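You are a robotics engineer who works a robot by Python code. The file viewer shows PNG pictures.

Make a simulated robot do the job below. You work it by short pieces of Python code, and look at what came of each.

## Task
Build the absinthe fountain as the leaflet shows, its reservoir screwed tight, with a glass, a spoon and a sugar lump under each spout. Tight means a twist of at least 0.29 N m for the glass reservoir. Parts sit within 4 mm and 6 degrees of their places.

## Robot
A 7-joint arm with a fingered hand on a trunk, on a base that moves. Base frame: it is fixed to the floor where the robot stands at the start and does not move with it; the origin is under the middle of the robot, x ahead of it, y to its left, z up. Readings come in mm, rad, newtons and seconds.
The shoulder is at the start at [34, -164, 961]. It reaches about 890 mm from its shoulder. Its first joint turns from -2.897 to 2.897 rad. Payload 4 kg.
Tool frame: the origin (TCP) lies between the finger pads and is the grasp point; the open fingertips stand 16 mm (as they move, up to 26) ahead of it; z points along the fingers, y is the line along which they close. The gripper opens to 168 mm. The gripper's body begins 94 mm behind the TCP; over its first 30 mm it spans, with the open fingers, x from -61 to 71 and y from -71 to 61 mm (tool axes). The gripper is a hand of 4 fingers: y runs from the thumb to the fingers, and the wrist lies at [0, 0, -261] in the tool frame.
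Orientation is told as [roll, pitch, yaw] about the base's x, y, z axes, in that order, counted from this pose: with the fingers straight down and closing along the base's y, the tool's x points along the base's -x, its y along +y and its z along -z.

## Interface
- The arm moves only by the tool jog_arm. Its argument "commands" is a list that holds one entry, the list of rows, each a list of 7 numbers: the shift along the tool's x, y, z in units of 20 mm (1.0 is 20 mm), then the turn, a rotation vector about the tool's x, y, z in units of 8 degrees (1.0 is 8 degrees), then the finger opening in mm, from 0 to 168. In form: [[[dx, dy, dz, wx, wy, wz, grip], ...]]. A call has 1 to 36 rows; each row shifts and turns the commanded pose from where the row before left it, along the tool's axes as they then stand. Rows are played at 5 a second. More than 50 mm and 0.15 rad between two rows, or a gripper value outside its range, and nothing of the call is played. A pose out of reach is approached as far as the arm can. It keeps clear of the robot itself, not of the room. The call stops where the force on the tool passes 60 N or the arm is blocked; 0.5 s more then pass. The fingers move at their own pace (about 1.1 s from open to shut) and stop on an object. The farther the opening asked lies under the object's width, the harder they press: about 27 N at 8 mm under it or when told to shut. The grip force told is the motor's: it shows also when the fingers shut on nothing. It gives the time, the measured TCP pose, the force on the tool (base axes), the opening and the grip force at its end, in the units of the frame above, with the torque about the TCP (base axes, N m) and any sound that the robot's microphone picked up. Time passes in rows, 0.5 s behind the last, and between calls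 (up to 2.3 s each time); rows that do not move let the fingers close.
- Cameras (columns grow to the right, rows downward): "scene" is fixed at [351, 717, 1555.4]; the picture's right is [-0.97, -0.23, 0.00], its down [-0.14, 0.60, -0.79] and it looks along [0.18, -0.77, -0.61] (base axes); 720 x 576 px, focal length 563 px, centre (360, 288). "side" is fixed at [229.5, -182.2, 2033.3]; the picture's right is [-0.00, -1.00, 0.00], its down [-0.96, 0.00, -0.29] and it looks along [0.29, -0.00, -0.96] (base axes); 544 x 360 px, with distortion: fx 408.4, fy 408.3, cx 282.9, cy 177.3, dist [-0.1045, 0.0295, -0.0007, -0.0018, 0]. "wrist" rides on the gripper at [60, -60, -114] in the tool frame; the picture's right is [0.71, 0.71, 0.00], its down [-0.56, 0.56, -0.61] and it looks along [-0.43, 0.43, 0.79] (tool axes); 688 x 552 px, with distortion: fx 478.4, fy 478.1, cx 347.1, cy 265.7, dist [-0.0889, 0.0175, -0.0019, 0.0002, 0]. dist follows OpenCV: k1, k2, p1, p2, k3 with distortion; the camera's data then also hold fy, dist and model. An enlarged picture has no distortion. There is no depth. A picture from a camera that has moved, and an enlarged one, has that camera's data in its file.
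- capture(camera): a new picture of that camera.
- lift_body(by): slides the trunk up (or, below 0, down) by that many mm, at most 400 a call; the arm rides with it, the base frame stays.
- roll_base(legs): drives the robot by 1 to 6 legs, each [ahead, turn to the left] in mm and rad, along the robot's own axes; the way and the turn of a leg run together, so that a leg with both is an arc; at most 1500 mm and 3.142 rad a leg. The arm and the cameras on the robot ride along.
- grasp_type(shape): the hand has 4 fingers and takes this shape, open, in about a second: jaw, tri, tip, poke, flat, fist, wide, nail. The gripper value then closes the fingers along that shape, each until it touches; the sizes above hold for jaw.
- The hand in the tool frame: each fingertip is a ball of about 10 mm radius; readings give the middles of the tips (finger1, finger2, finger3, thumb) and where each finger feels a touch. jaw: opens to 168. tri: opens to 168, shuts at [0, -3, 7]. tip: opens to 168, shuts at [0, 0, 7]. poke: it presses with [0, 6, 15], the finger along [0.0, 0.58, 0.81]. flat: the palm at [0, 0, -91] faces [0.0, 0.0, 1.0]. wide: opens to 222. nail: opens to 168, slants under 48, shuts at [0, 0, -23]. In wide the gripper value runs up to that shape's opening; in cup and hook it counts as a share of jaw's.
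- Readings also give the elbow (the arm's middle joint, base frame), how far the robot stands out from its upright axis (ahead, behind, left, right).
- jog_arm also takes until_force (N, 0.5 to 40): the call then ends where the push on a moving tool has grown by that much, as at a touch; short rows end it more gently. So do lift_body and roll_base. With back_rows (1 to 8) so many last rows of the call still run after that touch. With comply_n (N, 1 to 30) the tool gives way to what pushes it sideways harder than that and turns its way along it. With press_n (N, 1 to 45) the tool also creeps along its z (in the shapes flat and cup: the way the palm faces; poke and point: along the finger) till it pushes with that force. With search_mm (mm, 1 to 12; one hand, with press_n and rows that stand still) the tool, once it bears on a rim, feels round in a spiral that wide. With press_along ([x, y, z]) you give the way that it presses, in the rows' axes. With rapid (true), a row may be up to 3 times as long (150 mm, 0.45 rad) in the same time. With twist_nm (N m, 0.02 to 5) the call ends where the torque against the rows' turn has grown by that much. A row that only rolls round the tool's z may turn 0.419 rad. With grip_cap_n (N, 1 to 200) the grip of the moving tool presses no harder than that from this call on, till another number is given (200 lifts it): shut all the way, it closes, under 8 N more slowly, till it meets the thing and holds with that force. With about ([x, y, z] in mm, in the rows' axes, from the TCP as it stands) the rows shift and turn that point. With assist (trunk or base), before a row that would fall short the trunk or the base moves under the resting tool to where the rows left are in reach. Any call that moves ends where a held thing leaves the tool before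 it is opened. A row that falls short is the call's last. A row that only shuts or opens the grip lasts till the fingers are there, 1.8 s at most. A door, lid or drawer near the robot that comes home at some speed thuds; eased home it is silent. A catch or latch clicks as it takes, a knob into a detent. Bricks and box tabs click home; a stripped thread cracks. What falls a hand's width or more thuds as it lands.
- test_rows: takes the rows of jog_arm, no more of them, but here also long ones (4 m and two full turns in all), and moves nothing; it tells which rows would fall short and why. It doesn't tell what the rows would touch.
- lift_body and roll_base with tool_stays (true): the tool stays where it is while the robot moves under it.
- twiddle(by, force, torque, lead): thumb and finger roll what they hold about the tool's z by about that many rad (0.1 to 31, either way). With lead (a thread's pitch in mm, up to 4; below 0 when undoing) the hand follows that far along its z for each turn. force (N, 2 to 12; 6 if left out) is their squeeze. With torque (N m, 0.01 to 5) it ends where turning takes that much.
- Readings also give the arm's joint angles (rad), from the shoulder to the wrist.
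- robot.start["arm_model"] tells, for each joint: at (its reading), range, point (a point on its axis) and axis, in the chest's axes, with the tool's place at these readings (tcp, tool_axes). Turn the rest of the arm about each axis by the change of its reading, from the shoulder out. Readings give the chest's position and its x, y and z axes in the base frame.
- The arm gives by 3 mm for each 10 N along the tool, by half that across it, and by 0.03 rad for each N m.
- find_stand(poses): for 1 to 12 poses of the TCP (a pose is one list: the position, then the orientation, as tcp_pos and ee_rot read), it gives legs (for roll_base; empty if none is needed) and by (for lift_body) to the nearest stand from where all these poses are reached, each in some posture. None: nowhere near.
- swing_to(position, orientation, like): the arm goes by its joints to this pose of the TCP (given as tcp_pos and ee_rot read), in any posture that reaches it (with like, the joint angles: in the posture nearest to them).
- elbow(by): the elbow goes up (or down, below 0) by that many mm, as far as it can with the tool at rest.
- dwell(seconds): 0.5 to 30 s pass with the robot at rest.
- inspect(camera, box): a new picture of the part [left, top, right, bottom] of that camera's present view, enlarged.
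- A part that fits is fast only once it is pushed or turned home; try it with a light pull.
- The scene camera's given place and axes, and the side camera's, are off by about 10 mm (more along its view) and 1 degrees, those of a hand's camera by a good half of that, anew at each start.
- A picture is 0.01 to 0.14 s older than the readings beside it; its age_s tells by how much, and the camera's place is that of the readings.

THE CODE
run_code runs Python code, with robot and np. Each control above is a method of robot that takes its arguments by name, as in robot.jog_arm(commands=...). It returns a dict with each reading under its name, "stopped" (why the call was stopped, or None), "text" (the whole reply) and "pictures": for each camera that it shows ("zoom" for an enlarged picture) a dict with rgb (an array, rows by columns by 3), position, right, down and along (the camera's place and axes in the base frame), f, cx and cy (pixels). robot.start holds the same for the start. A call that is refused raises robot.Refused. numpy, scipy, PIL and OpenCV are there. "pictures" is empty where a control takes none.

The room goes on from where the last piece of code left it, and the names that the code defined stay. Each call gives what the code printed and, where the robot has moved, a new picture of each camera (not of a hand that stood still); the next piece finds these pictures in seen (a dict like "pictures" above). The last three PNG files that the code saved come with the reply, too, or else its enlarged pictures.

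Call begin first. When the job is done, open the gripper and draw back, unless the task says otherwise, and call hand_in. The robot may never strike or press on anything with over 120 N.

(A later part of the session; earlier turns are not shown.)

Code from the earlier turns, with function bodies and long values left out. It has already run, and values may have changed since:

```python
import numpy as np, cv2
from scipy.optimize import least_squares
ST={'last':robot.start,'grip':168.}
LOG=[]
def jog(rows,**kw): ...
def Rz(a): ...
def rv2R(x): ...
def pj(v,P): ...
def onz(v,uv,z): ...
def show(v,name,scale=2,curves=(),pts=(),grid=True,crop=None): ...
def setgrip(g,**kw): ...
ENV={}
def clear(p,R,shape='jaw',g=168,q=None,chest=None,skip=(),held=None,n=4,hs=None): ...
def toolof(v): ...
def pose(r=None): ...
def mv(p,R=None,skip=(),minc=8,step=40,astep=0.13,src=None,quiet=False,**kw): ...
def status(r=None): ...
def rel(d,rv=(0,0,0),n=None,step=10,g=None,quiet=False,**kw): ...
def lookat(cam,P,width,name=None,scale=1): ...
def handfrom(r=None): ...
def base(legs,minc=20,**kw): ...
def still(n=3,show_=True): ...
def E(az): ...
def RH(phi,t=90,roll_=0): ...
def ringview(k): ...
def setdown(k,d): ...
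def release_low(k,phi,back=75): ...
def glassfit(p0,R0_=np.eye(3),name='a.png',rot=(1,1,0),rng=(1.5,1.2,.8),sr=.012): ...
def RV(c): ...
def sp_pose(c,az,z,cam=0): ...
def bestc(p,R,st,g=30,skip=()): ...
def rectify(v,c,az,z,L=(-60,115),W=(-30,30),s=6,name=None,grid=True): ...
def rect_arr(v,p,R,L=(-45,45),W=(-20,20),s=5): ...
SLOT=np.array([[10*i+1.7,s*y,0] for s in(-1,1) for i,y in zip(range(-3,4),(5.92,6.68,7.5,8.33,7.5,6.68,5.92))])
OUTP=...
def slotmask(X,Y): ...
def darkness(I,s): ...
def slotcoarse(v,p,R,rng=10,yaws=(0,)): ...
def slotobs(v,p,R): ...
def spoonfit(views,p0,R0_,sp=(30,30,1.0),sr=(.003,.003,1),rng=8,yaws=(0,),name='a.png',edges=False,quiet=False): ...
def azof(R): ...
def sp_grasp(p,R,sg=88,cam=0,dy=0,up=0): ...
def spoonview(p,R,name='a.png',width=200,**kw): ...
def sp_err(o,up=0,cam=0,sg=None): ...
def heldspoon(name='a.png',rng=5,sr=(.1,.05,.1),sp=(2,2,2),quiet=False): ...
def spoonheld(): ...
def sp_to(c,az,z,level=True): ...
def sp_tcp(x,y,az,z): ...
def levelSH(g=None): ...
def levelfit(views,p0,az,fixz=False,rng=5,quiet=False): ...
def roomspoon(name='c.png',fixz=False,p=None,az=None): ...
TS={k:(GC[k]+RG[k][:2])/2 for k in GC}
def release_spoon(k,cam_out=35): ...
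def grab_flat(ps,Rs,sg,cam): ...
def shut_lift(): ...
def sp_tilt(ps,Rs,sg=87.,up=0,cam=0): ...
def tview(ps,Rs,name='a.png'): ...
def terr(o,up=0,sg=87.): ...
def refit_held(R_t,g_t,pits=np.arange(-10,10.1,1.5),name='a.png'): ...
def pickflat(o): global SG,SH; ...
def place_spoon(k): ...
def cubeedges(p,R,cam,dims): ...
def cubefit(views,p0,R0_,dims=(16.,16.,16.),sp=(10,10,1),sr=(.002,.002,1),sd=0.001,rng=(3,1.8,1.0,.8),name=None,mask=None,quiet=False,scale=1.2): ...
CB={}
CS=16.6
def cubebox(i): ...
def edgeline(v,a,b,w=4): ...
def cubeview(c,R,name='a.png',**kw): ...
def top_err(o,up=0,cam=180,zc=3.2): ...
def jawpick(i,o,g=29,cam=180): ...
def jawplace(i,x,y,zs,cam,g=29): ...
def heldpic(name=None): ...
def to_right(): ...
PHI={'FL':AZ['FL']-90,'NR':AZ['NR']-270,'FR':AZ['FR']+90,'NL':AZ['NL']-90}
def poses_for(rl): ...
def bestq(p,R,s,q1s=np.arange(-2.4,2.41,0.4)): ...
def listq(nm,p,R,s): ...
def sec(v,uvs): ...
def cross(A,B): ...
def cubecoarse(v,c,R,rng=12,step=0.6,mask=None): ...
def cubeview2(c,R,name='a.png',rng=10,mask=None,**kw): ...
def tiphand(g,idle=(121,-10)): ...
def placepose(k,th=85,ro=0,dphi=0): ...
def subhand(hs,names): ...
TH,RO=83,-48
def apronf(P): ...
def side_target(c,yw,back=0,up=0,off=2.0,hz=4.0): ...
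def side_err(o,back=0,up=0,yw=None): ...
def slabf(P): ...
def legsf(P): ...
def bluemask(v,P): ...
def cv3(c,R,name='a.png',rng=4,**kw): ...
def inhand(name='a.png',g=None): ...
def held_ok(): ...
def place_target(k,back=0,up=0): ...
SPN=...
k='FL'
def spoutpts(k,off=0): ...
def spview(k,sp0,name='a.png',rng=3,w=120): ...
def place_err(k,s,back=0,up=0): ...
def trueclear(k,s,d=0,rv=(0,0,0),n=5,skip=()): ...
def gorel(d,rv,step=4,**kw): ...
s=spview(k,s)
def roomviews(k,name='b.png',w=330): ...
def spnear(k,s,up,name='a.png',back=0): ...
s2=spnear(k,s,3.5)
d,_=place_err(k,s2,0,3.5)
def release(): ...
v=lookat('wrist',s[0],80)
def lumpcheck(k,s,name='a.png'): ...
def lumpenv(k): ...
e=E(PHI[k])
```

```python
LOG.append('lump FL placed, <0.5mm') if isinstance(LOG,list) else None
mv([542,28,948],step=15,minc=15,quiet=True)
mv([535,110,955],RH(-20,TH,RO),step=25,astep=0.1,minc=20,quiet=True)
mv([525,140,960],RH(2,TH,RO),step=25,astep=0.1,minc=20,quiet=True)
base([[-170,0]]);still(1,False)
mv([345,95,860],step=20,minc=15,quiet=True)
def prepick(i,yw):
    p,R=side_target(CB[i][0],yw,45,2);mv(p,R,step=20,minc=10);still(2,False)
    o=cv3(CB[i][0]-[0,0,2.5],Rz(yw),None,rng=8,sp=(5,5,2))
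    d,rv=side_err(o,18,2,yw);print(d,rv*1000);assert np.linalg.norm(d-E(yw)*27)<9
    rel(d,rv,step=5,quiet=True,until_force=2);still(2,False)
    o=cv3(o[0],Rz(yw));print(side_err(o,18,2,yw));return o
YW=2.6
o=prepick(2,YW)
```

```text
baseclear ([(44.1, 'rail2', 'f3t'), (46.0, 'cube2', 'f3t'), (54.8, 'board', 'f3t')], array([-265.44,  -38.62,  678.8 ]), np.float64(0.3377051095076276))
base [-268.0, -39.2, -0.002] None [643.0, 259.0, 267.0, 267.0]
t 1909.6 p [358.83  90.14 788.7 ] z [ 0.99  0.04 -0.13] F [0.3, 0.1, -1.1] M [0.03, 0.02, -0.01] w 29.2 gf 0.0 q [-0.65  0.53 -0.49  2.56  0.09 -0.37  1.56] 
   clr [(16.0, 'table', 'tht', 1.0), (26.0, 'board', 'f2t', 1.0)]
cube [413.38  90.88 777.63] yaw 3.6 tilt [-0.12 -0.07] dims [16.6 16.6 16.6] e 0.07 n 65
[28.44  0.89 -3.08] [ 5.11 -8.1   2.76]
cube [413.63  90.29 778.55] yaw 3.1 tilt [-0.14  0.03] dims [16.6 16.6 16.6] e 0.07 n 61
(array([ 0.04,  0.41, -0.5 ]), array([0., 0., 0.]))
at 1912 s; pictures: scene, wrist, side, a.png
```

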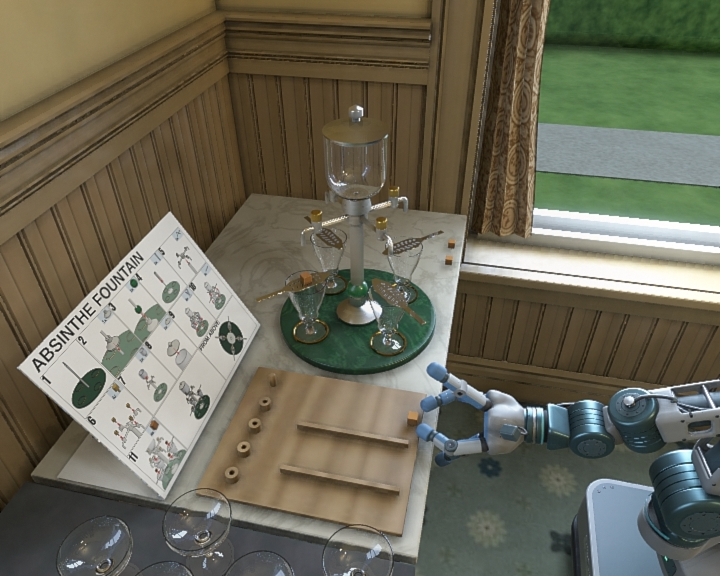

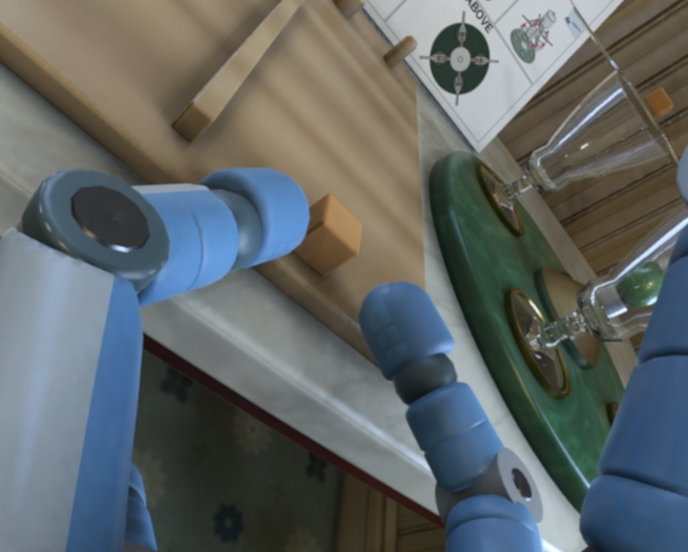

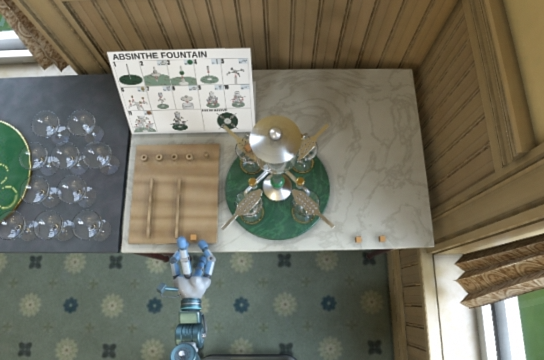

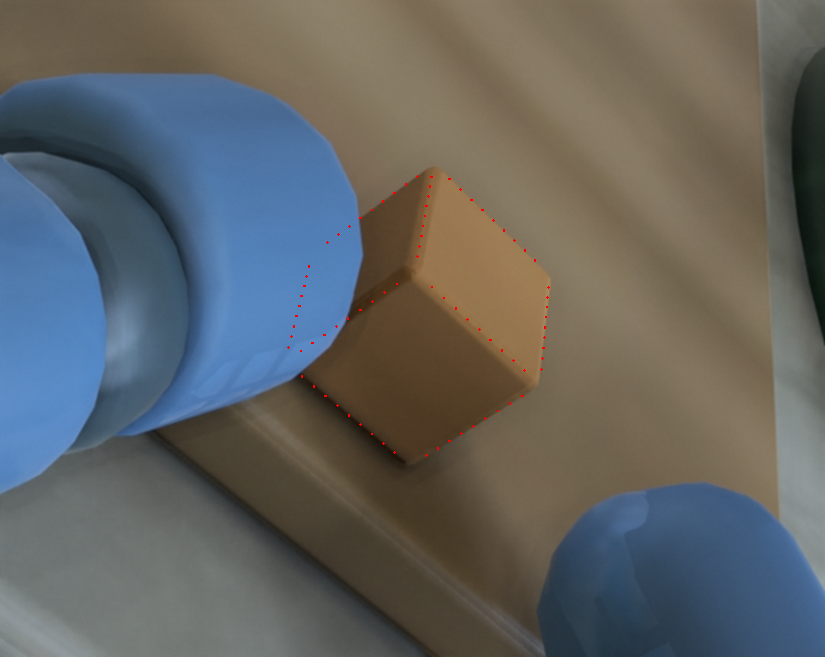

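```python
def dopick(i,o,yw):
    d,rv=side_err(o,0.7,0.8,yw);print(d,rv*1000)
    r=rel(d,rv,step=2.5,quiet=True,until_force=1.5);still(3);assert not ST['last'].get('touch')
    o=cv3(o[0],Rz(yw),'b.png');L=o[3].T@(o[0]-o[2]);print('in tool',L)
    assert abs(L[1])<1.2 and -5.2<L[0]<-3.4 and 6.5<L[2]<11
    ST['LH']=(L,o[3].T@o[1])
    setgrip(0,grip_cap_n=1.2);still(6);print(ST['last']['fingertips']);held_ok()
    h0=inhand(None)
    rel([0,0,8],step=2,quiet=True,until_force=2);still(3,False);held_ok()
    ST['LH0']=inhand('a.png');ENV.pop('cube%d'%i,None);ST['held']=np.array([[*L,10.]])
dopick(2,o,YW)
```

```text
[17.32  1.2  -1.7 ] [2.71 1.04 2.8 ]
t 1914.8 p [404.33  92.28 784.9 ] z [ 0.99  0.05 -0.12] F [-0.1, -0.01, -0.05] M [-0.03, -0.02, 0.01] w 29.2 gf 0.1 q [-0.61  0.49 -0.3   2.44  0.08 -0.44  1.57] 
cube [412.65  91.45 778.3 ] yaw 3.1 tilt [-0.17 -0.  ] dims [16.6 16.6 16.6] e 0.07 n 75
in tool [-4.86  0.15  9.96]
t 1917.5 p [404.33  92.28 784.9 ] z [ 0.99  0.05 -0.12] F [-0.11, -0.07, 0.05] M [0.0, -0.01, 0.01] w 14.4 gf 1.4 q [-0.61  0.49 -0.3   2.44  0.08 -0.44  1.57] 
    touch : [None, [0.2, 9.6, 7.5], None, [-0.4, -6.6, 7.1]]
[[122.6, 0.4, -10.1], [-0.7, 17.3, 7.1], [-121.5, 0.3, -9.9], [-0.7, -14.6, 6.6]]
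lump in tool [-5.52  2.07 11.15] rot vs ref (deg) [ 2.2   2.84 -0.04] world tilt [-2.88 -0.45] yaw-phi 2.4
lump in tool [-5.43  1.84 10.9 ] rot vs ref (deg) [ 2.61  2.58 -0.23] world tilt [-2.67 -0.25] yaw-phi 2.9
at 1919 s; pictures: scene, wrist, side, b.png, a.png
```

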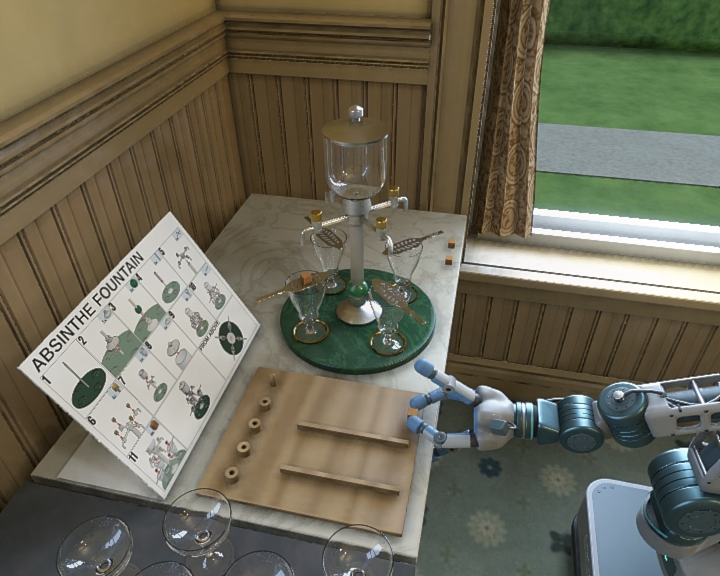

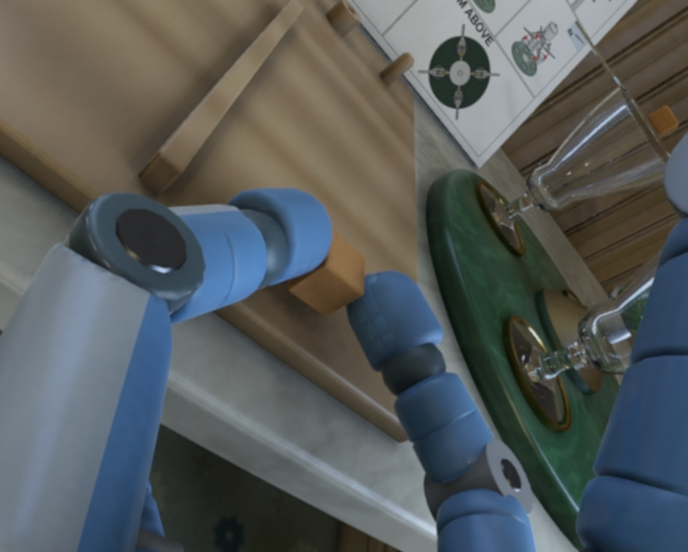

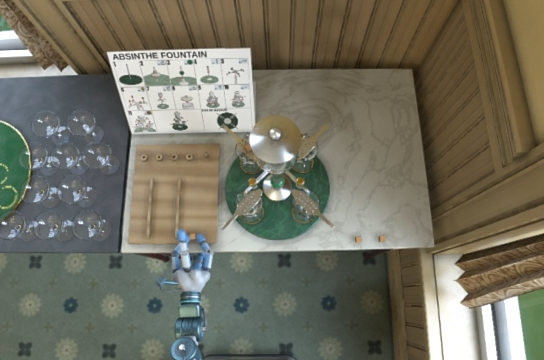

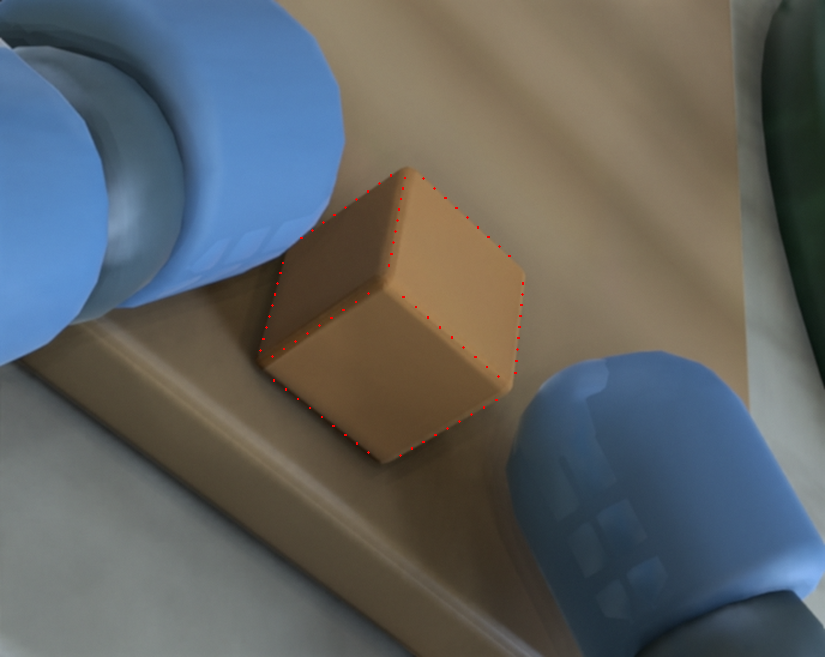

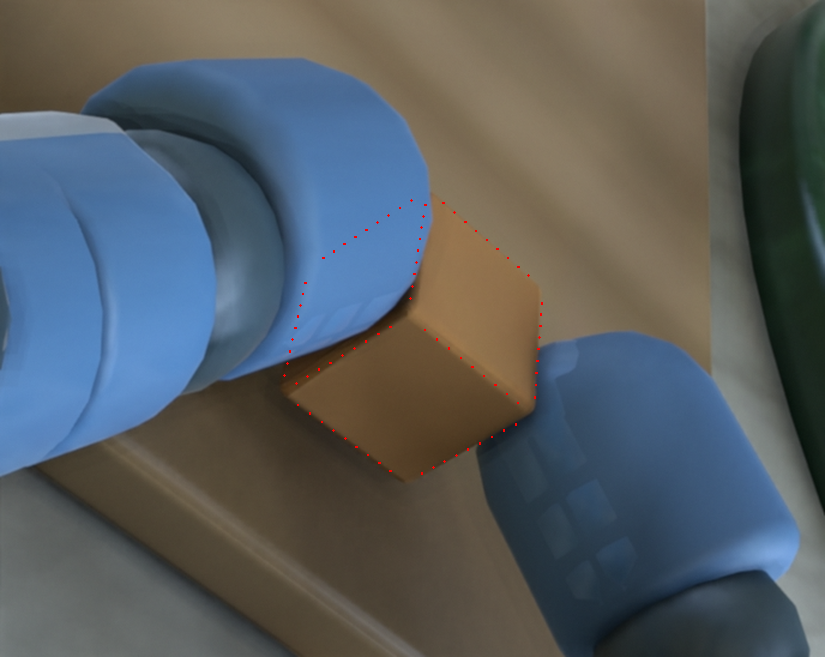

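```python
BIAS=np.array([-0.7,0.78,1.0])
ST['LH']=(ST['LH0'][0]-BIAS,ST['LH'][1]);print(ST['LH'][0])
r=gorel(np.array([-44,-2,4.]),np.zeros(3),8);held_ok()
p,R=pose()
mv([358,90,860],step=15,minc=10,quiet=True);held_ok()
mv([335,70,950],step=20,minc=15,quiet=True);held_ok()
k='NR'
mv([335,-80,950],RH(-30,TH,RO),step=20,astep=0.08,minc=25);held_ok()
p,R=place_target(k,150,22)
mv(p,R,step=20,astep=0.08,minc=20);held_ok();still(2,False)
s=spview(k,(SPN[k][0]-[0,0,2],Rz(SPN[k][1])),rng=8,w=130);print(s[2],pose()[0])
```

```text
[-4.73  1.06  9.9 ]
t 1926.4 p [334.3  -80.89 947.3 ] z [ 0.86 -0.5  -0.12] F [0.0, 0.3, 0.1] M [0.0, 0.02, 0.01] w 14.4 gf 1.1 q [-0.79  0.73 -0.42  1.96  0.59  0.15  1.5 ] 
    touch : [None, [0.6, 9.9, 7.0], None, [0.4, -7.7, 7.1]]
   clr [(69.6, 'spNL', 'held', 0.54), (85.8, 'table', 'f3t', 0.08)]
t 1927.7 p [ 384.05 -137.74  945.9 ] z [ 0.72 -0.69 -0.12] F [0.3, -0.7, -1.3] M [0.0, 0.03, -0.01] w 14.4 gf 1.0 q [-0.76  0.69 -0.07  1.65  0.84  0.11  1.53] 
    touch : [None, [-0.5, 9.7, 7.3], None, [-0.4, -7.7, 6.7]]
   clr [(56.9, 'table', 'f3t', 1.0), (57.7, 'spNL', 'thp', 1.0)]
spoon [ 495.97 -248.89  907.76] az -132.62 pitch -0.4 roll -0.3 mrad ncc 0.71 n [14] e 0.036
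[ 382.36 -138.62  945.67] [ 384.05 -137.54  945.8 ]
at 1928 s; pictures: scene, wrist, side, a.png
```

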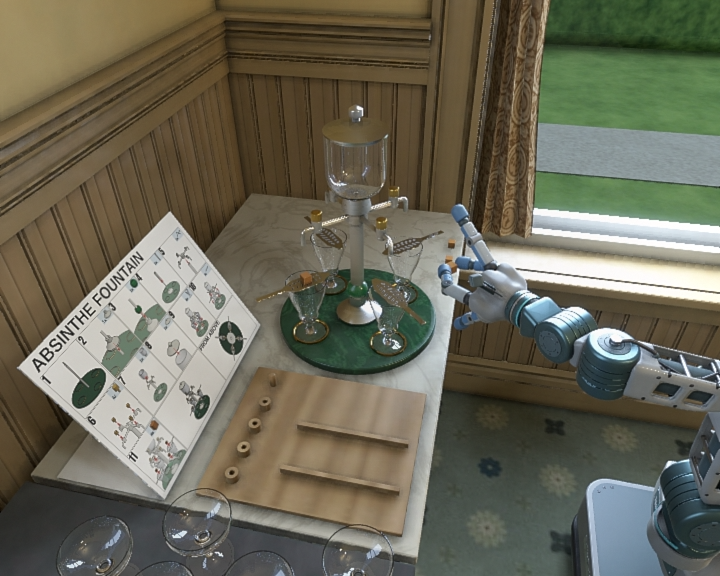

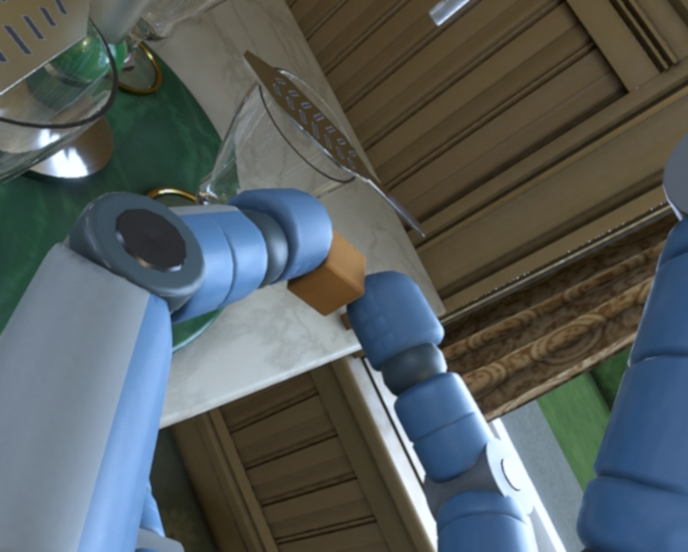

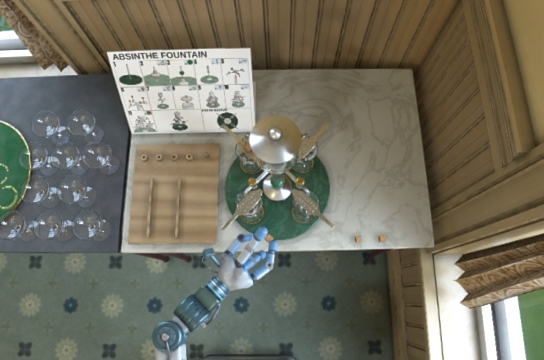

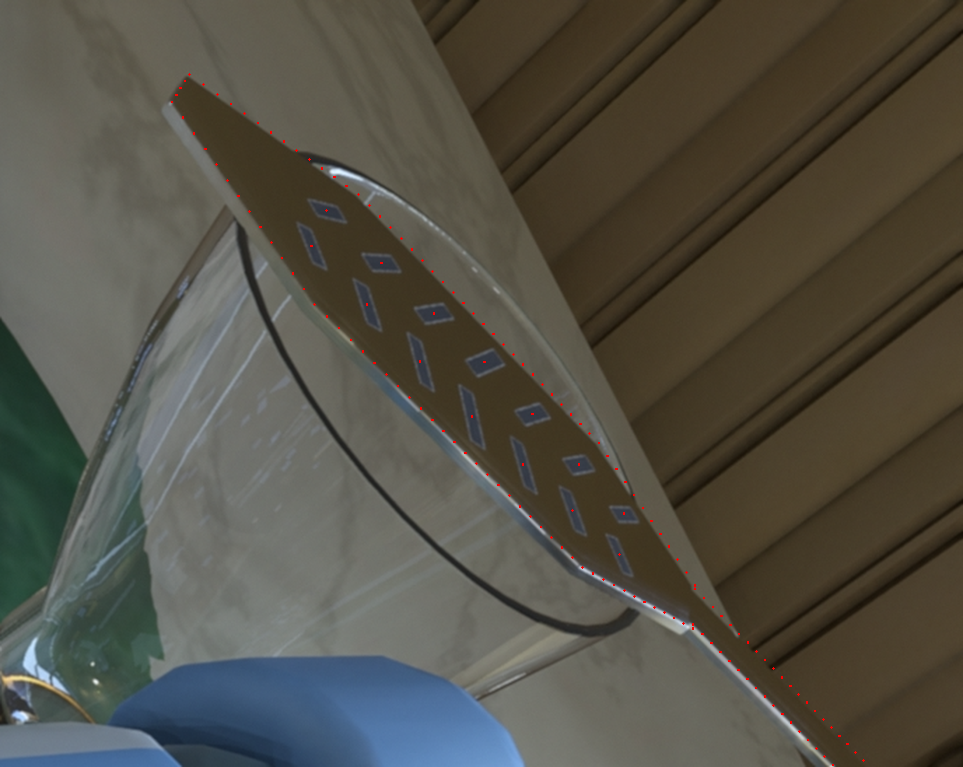

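```python
h=inhand(None);print(h[0]-BIAS)
for TH in (83,84,85):
    for RO in (-48,-45,-44,-43):
        out=[]
        for b,u in ((8,4),(0,4),(0,0)):
            d,rv=place_err(k,s,b,u);off=SPN[k][0]-s[0];hs=handfrom();p_,R_=s[2]+off+d,rv2R(rv)@s[3]
            out.append((clear(p_,R_,hs=subhand(hs,('f1',)),n=1)[0][:2],clear(p_,R_,hs=subhand(hs,('f3',)),n=1)[0][0]))
        print(TH,RO,out,clear(p_,R_,hs=subhand(hs,('f2','th','ca','pa')),n=4))
TH,RO=83,-48
```

```text
lump in tool [-5.13  1.45 10.43] rot vs ref (deg) [ 1.51  2.06 -0.26] world tilt [-1.71  1.73] yaw-phi 1.7
[-4.43  0.67  9.43]
83 -48 [((5.7, 'manifold'), 17.1), ((2.6, 'manifold'), 9.9), ((2.3, 'manifold'), 11.6)] [(1.7, 'spNR', 'tht'), (3.7, 'gNR', 'tht'), (17.3, 'manifold', 'cam'), (23.7, 'gNL', 'palm')]
83 -45 [((11.5, 'manifold'), 16.8), ((9.0, 'manifold'), 9.5), ((7.6, 'manifold'), 11.3)] [(2.7, 'spNR', 'f2t'), (4.7, 'gNR', 'f2t'), (20.7, 'manifold', 'cam'), (23.7, 'gNL', 'palm')]
83 -44 [((13.5, 'manifold'), 16.9), ((11.2, 'manifold'), 9.6), ((8.3, 'manifold'), 11.3)] [(2.3, 'spNR', 'f2t'), (4.3, 'gNR', 'f2t'), (21.8, 'manifold', 'cam'), (23.7, 'gNL', 'palm')]
83 -43 [((15.5, 'manifold'), 17.0), ((12.2, 'manifold'), 9.7), ((9.1, 'manifold'), 11.5)] [(2.0, 'spNR', 'f2t'), (4.0, 'gNR', 'f2t'), (22.9, 'manifold', 'cam'), (23.8, 'gNL', 'palm')]
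84 -48 [((6.8, 'manifold'), 15.6), ((3.2, 'manifold'), 8.4), ((2.9, 'manifold'), 10.3)] [(1.5, 'spNR', 'tht'), (3.5, 'gNR', 'tht'), (17.8, 'manifold', 'cam'), (23.2, 'gNL', 'palm')]
84 -45 [((12.4, 'manifold'), 15.3), ((9.5, 'manifold'), 8.0), ((8.7, 'manifold'), 9.9)] [(2.5, 'spNR', 'f2t'), (4.5, 'gNR', 'f2t'), (21.2, 'manifold', 'cam'), (23.1, 'gNL', 'palm')]
84 -44 [((14.4, 'manifold'), 15.3), ((11.6, 'manifold'), 8.0), ((9.3, 'manifold'), 10.0)] [(2.2, 'spNR', 'f2t'), (4.2, 'gNR', 'f2t'), (22.3, 'manifold', 'cam'), (23.1, 'gNL', 'palm')]
84 -43 [((16.3, 'manifold'), 15.4), ((13.1, 'manifold'), 8.2), ((10.1, 'manifold'), 10.1)] [(1.8, 'spNR', 'f2t'), (3.8, 'gNR', 'f2t'), (23.1, 'gNL', 'palm'), (23.5, 'manifold', 'cam')]
85 -48 [((8.1, 'manifold'), 14.0), ((4.0, 'manifold'), 6.8), ((3.7, 'manifold'), 9.0)] [(1.3, 'spNR', 'tht'), (3.3, 'gNR', 'tht'), (18.4, 'manifold', 'cam'), (22.8, 'gNL', 'palm')]
85 -45 [((13.5, 'manifold'), 13.7), ((10.1, 'manifold'), 6.4), ((9.8, 'manifold'), 8.6)] [(2.4, 'spNR', 'f2t'), (4.4, 'gNR', 'f2t'), (21.7, 'manifold', 'cam'), (22.6, 'gNL', 'palm')]
85 -44 [((15.4, 'manifold'), 13.7), ((12.2, 'manifold'), 6.5), ((10.5, 'manifold'), 8.7)] [(2.0, 'spNR', 'f2t'), (4.0, 'gNR', 'f2t'), (22.5, 'gNL', 'palm'), (22.9, 'manifold', 'cam')]
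85 -43 [((17.3, 'manifold'), 13.8), ((14.0, 'manifold'), 6.6), ((11.2, 'manifold'), 8.8)] [(1.6, 'spNR', 'f2t'), (3.6, 'gNR', 'f2t'), (22.5, 'gNL', 'palm'), (24.0, 'manifold', 'cam')]
at 1928 s; pictures: 2652_zoom.png
```

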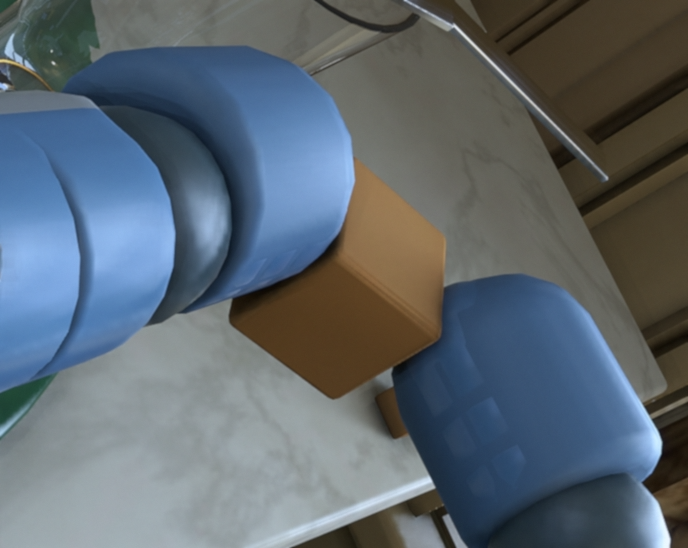

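```python
TH,RO=83.5,-44.5
for b,u in ((120,15),(90,10),(60,6),(40,5),(25,5),(12,5),(0,4)):
    d,rv=place_err(k,s,b,u);print(b,u,trueclear(k,s,d,rv,n=5))
d,rv=place_err(k,s,60,6.5)
r=gorel(d,rv,5,until_force=2);held_ok();status()
s=spview(k,s);d,rv=place_err(k,s,60,6.5);print(d,rv*1000,trueclear(k,s))
roomviews(k,w=450)
```

```text
120 15 [(37.3, 'plate', 'f3t'), (46.9, 'spNL', 'thp'), (47.0, 'table', 'f3t'), (47.2, 'gNL', 'thd'), (75.8, 'apron', 'f3t')]
90 10 [(26.0, 'plate', 'f3t'), (31.4, 'gNL', 'thp'), (42.0, 'table', 'f3t'), (43.1, 'spNL', 'thp'), (49.7, 'gNR', 'f2t')]
60 6 [(22.0, 'plate', 'f3t'), (22.5, 'gNR', 'f2t'), (24.1, 'gNL', 'thp'), (38.0, 'spNR', 'f2t'), (38.0, 'table', 'f3t')]
40 5 [(10.6, 'gNR', 'f2t'), (20.0, 'spNR', 'f2t'), (21.0, 'plate', 'f3t'), (25.7, 'gNL', 'thp'), (34.8, 'manifold', 'f1t')]
25 5 [(9.5, 'gNR', 'f2t'), (9.9, 'spNR', 'f2t'), (21.0, 'plate', 'f3t'), (23.1, 'manifold', 'f1t'), (24.9, 'vkey2', 'f1t')]
12 5 [(7.7, 'spNR', 'f2t'), (9.4, 'gNR', 'f2t'), (14.9, 'manifold', 'f1t'), (16.5, 'vkey2', 'f1t'), (21.0, 'plate', 'f3t')]
0 4 [(6.4, 'spNR', 'f2t'), (8.4, 'gNR', 'f2t'), (10.3, 'manifold', 'f1t'), (11.5, 'vkey2', 'f1t'), (20.0, 'plate', 'f3t')]
t 1932.9 p [ 447.82 -199.98  928.5 ] z [ 0.72 -0.68 -0.12] F [0.23, -0.28, 0.28] M [-0.03, 0.04, -0.03] w 14.4 gf 1.2 q [-0.58  0.67  0.09  1.54  0.66  0.07  1.61] 
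    touch : [None, [0.2, 10.1, 6.8], None, [-0.2, -7.4, 6.5]]
spoon [ 495.99 -247.56  908.29] az -132.67 pitch -0.8 roll -1.1 mrad ncc 0.65 n [11] e 0.024
[-0.46 -0.43  1.03] [ 3.83 -7.42 -3.26] [(21.6, 'plate', 'f3t'), (22.0, 'gNR', 'f2t'), (23.1, 'gNL', 'thp'), (37.6, 'table', 'f3t'), (37.8, 'spNR', 'f2t')]
at 1933 s; pictures: scene, wrist, side, a.png, b.png
```

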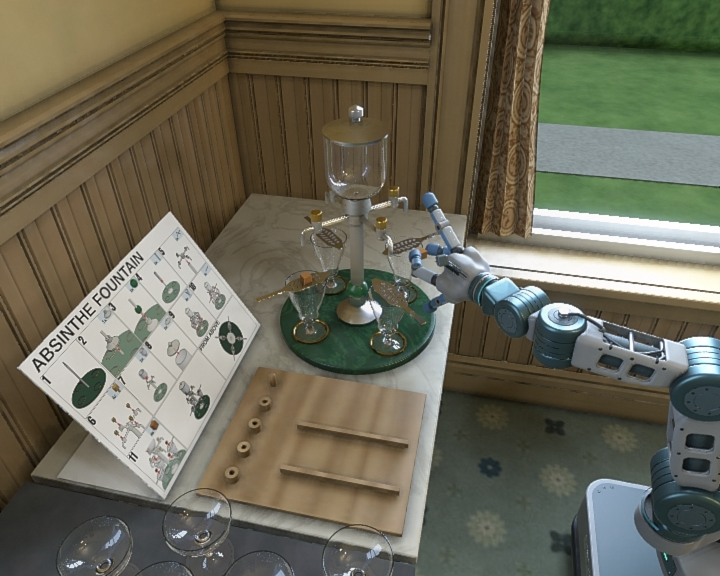

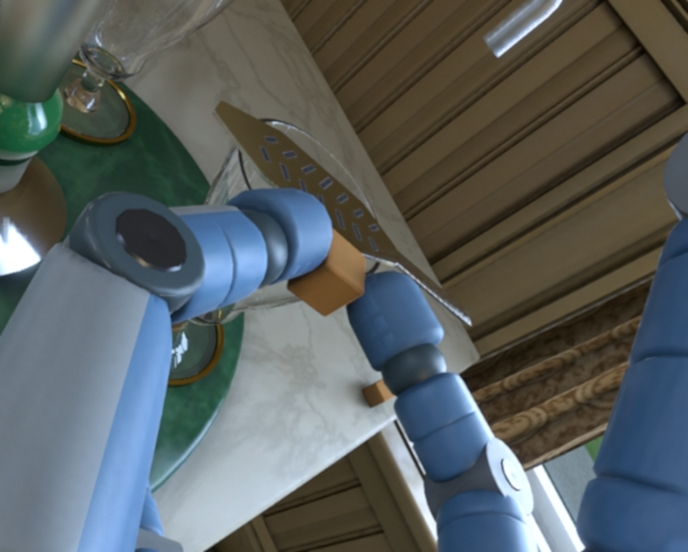

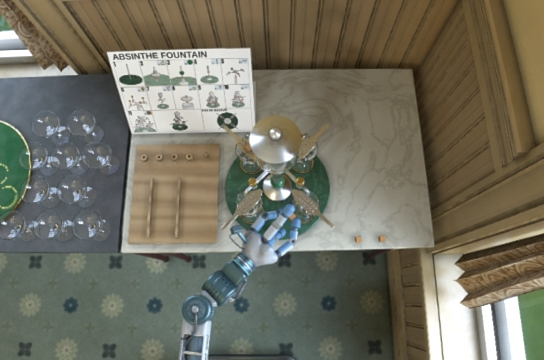

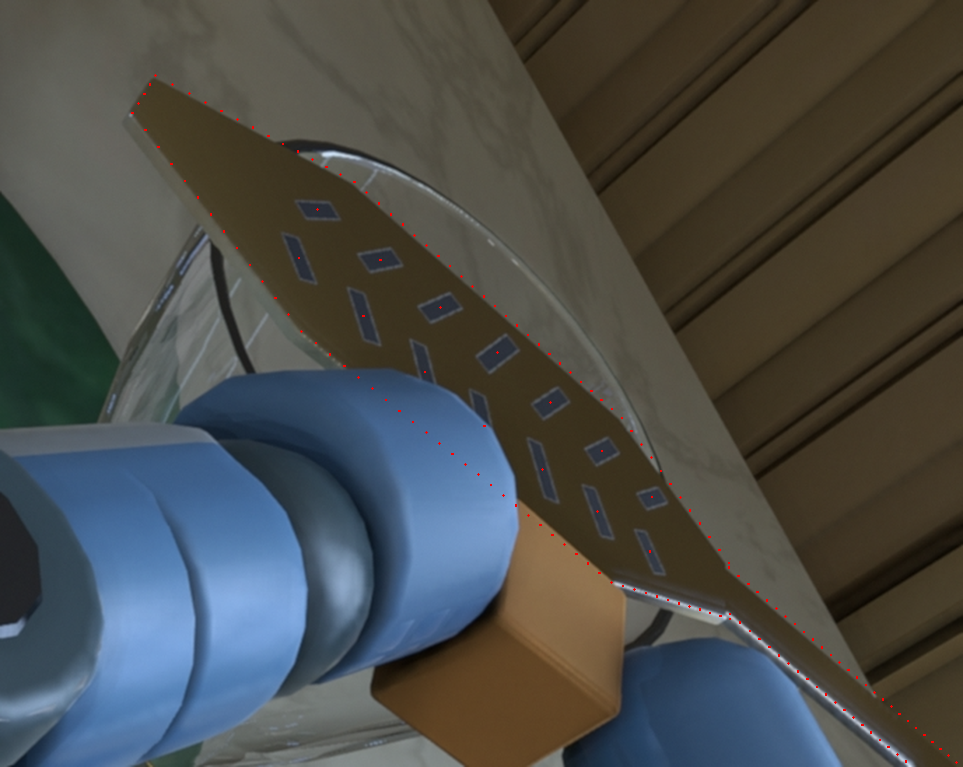

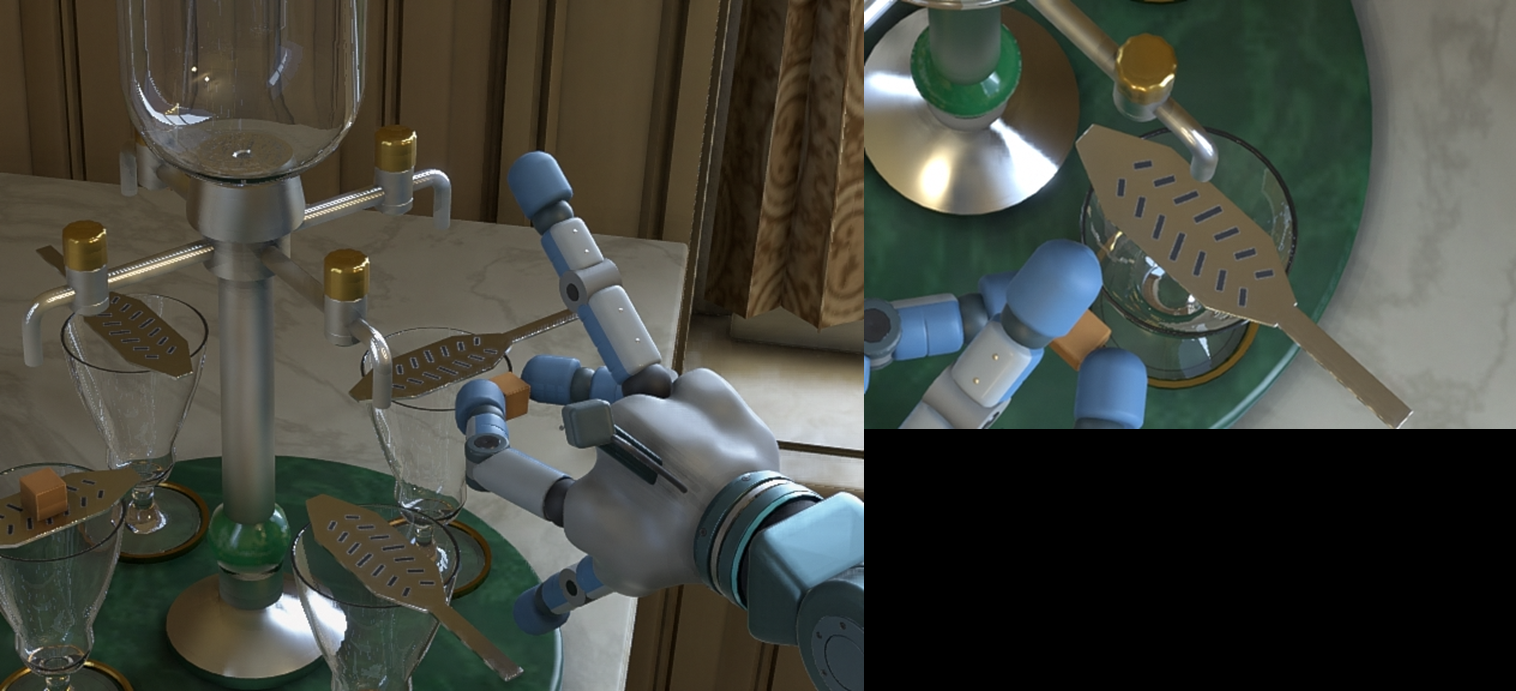

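```python
d,rv=place_err(k,s,25,5.5)
r=gorel(d,rv,3,until_force=1.5);held_ok();assert not r['stopped']
d1,_=place_err(k,s,25,5.5);d2,_=place_err(k,s,0,4.2)
r=gorel(d2-d1,np.zeros(3),2,until_force=1.2);held_ok();status()
roomviews(k,w=420)
s2=spnear(k,s,4.2);print(place_err(k,s2,0,4.2))
```

```text
t 1939.8 p [ 489.86 -241.43  925.7 ] z [ 0.72 -0.68 -0.11] F [-0.07, -0.05, -0.33] M [0.01, -0.03, 0.0] w 14.4 gf 1.2 q [-0.45  0.62  0.23  1.36  0.59  0.09  1.59] 
    touch : [None, [0.2, 10.0, 7.1], None, [-0.7, -7.2, 6.8]]
slot 5 area 7.2 spoon off from expected [ 0.66 -4.21  0.  ]
(array([ 0.66, -4.21,  0.  ]), array([ 0.,  0., -0.]))
at 1940 s; pictures: scene, wrist, side, b.png, a.png
```

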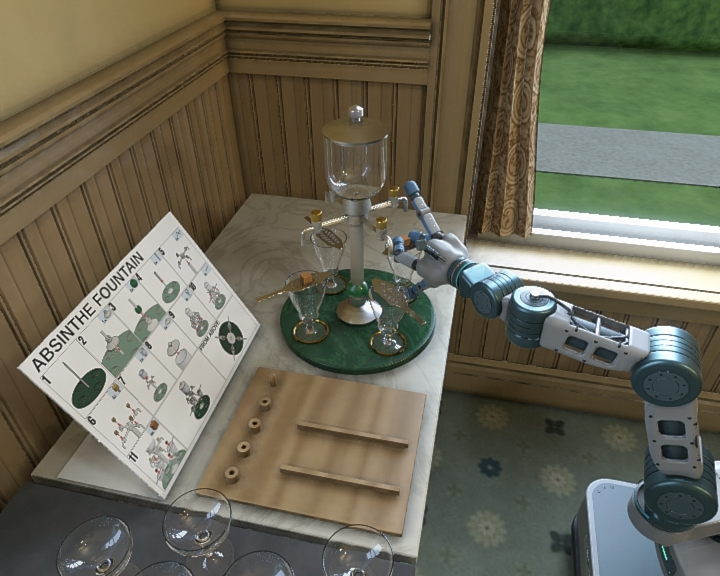

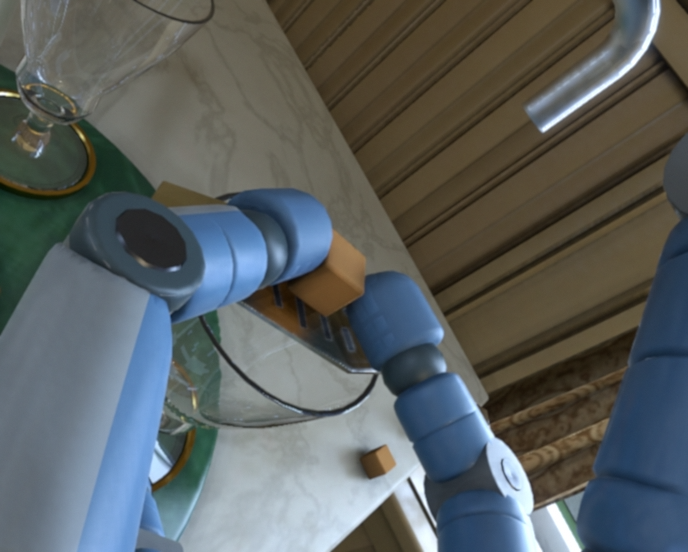

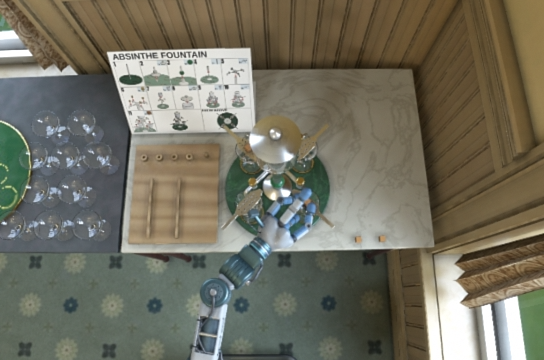

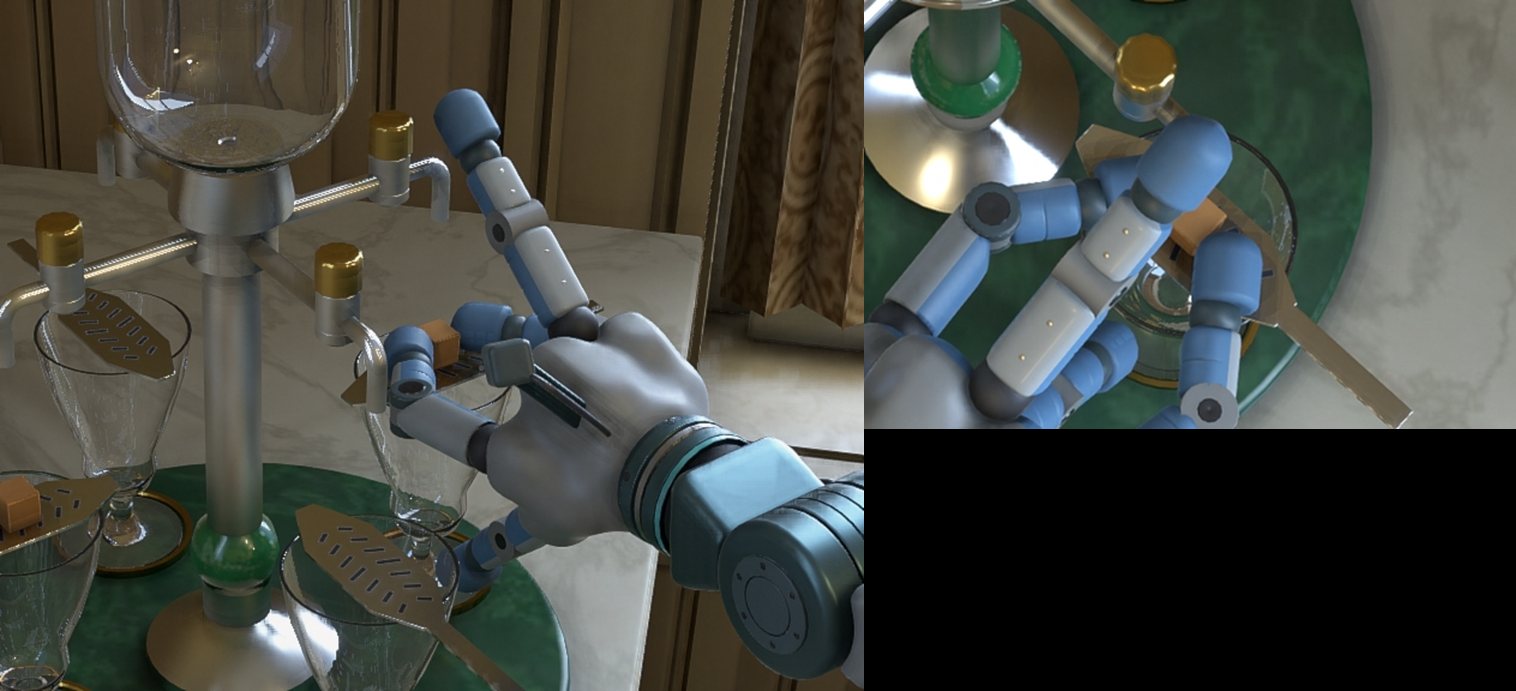

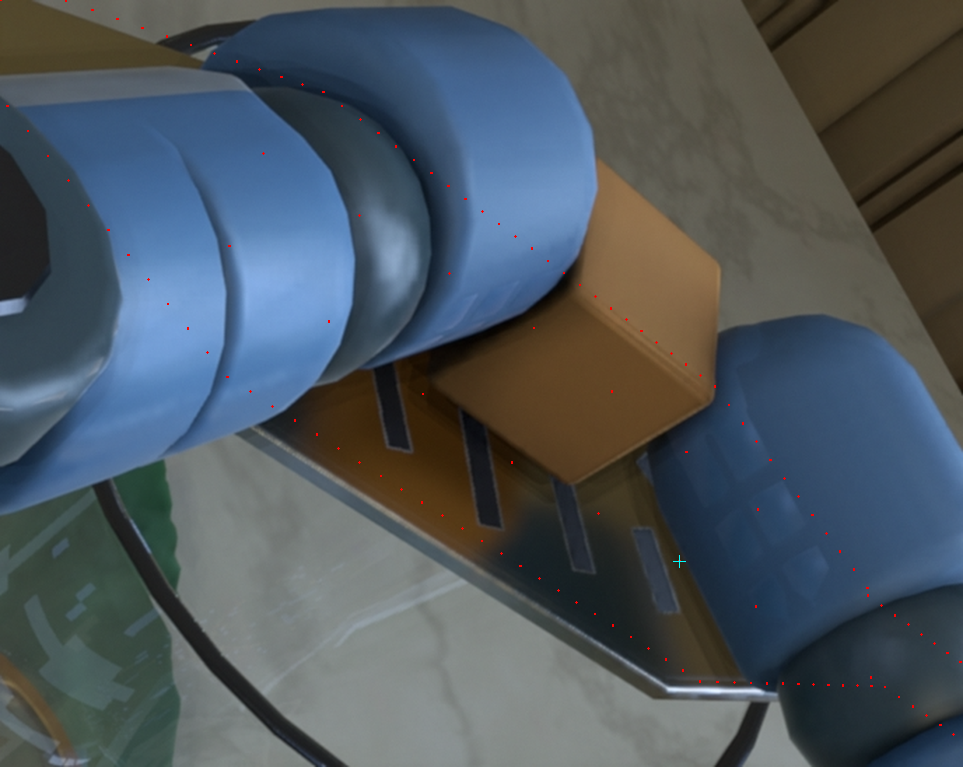

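```python
def spmanual(k,s,up,uv,i,name='a.png'):
    v=lookat('wrist',s[0],80);pt,Rt=toolof(v)
    d,_=place_err(k,(s[0],s[1],pt,Rt),0,up);p0=s[0]-d;R=Rz(azof(s[1]));W=p0+SLOT@R.T
    if uv is None: show(v,name,1.4,[p0+OUTP@R.T,W]);return (p0,R,pt,Rt)
    P=onz(v,(np.array(uv)+.5)/1.4-.5,p0[2]);dd=P-W[i];print('spoon off from expected',dd)
    show(v,name,1.4,[p0+dd+OUTP@R.T,W+dd],pts=[P]);return (p0+dd,R,pt,Rt)
s2=spmanual(k,s,4.2,(657,570),5);print(place_err(k,s2,0,4.2))
h=inhand(None);print(h[0]-BIAS,ST['LH'][0])
```

```text
spoon off from expected [ 0.52 -0.44  0.  ]
(array([ 0.52, -0.44,  0.  ]), array([ 0.,  0., -0.]))
lump in tool [-5.16  1.6  10.41] rot vs ref (deg) [ 1.7   1.78 -0.41] world tilt [-3.87 -0.42] yaw-phi 1.4
[-4.46  0.82  9.41] [-4.73  1.06  9.9 ]
at 1940 s; pictures: a.png
```

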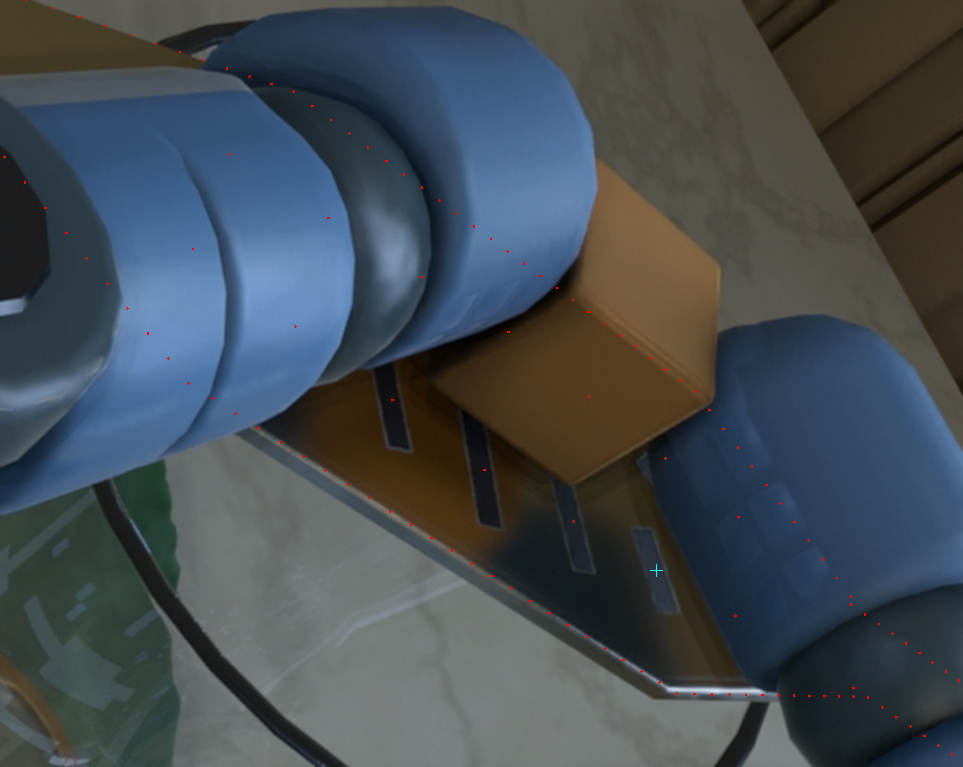

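```python
d,_=place_err(k,s2,0,4.2)
rel([d[0]*.6,d[1]*.6,-1.5],n=2,quiet=True);still(3)
r=rel([0,0,-3.9],step=0.3,until_force=1.0,quiet=True);still(4);held_ok()
v=lookat('wrist',s[0],80);show(v,'a.png',1.4)
h=inhand(None);print(h[0]-BIAS)
```

```text
t 1941.1 p [ 489.86 -242.13  925.6 ] z [ 0.73 -0.68 -0.11] F [-0.02, -0.01, 0.11] M [0.01, 0.0, -0.03] w 14.4 gf 1.5 q [-0.45  0.62  0.23  1.36  0.59  0.09  1.59] 
    touch : [None, [0.3, 9.7, 7.4], None, [0.0, -7.1, 7.1]]
t 1944.4 p [ 491.06 -242.43  921.6 ] z [ 0.73 -0.68 -0.11] F [-0.1, 0.1, 0.7] M [0.03, -0.05, -0.02] w 14.4 gf 1.2 q [-0.46  0.62  0.23  1.38  0.59  0.08  1.6 ] STOP: stopped in row 13: the force on the tool changed by as much as was asked; the commanded pose now lies on the row's line, as far along as the tool got
    touch : [None, [0.3, 9.8, 6.5], None, [-0.3, -6.9, 7.3]]
    stopped in row 13 : the force on the tool changed by as much as was asked; the commanded pose now lies on the row's line, as far along as the tool got
t 1945.2 p [ 489.66 -241.83  922.4 ] z [ 0.73 -0.68 -0.11] F [0.3, -0.43, 0.55] M [0.03, -0.05, -0.03] w 14.4 gf 0.9 q [-0.46  0.62  0.23  1.38  0.59  0.08  1.6 ] 
    touch : [None, [0.2, 10.0, 7.1], None, [-0.1, -6.9, 7.2]]
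lump in tool [-4.59  2.05 10.89] rot vs ref (deg) [ 1.19  2.33 -2.79] world tilt [-2.71  1.83] yaw-phi 1.3
[-3.89  1.27  9.89]
at 1945 s; pictures: scene, wrist, side, a.png
```

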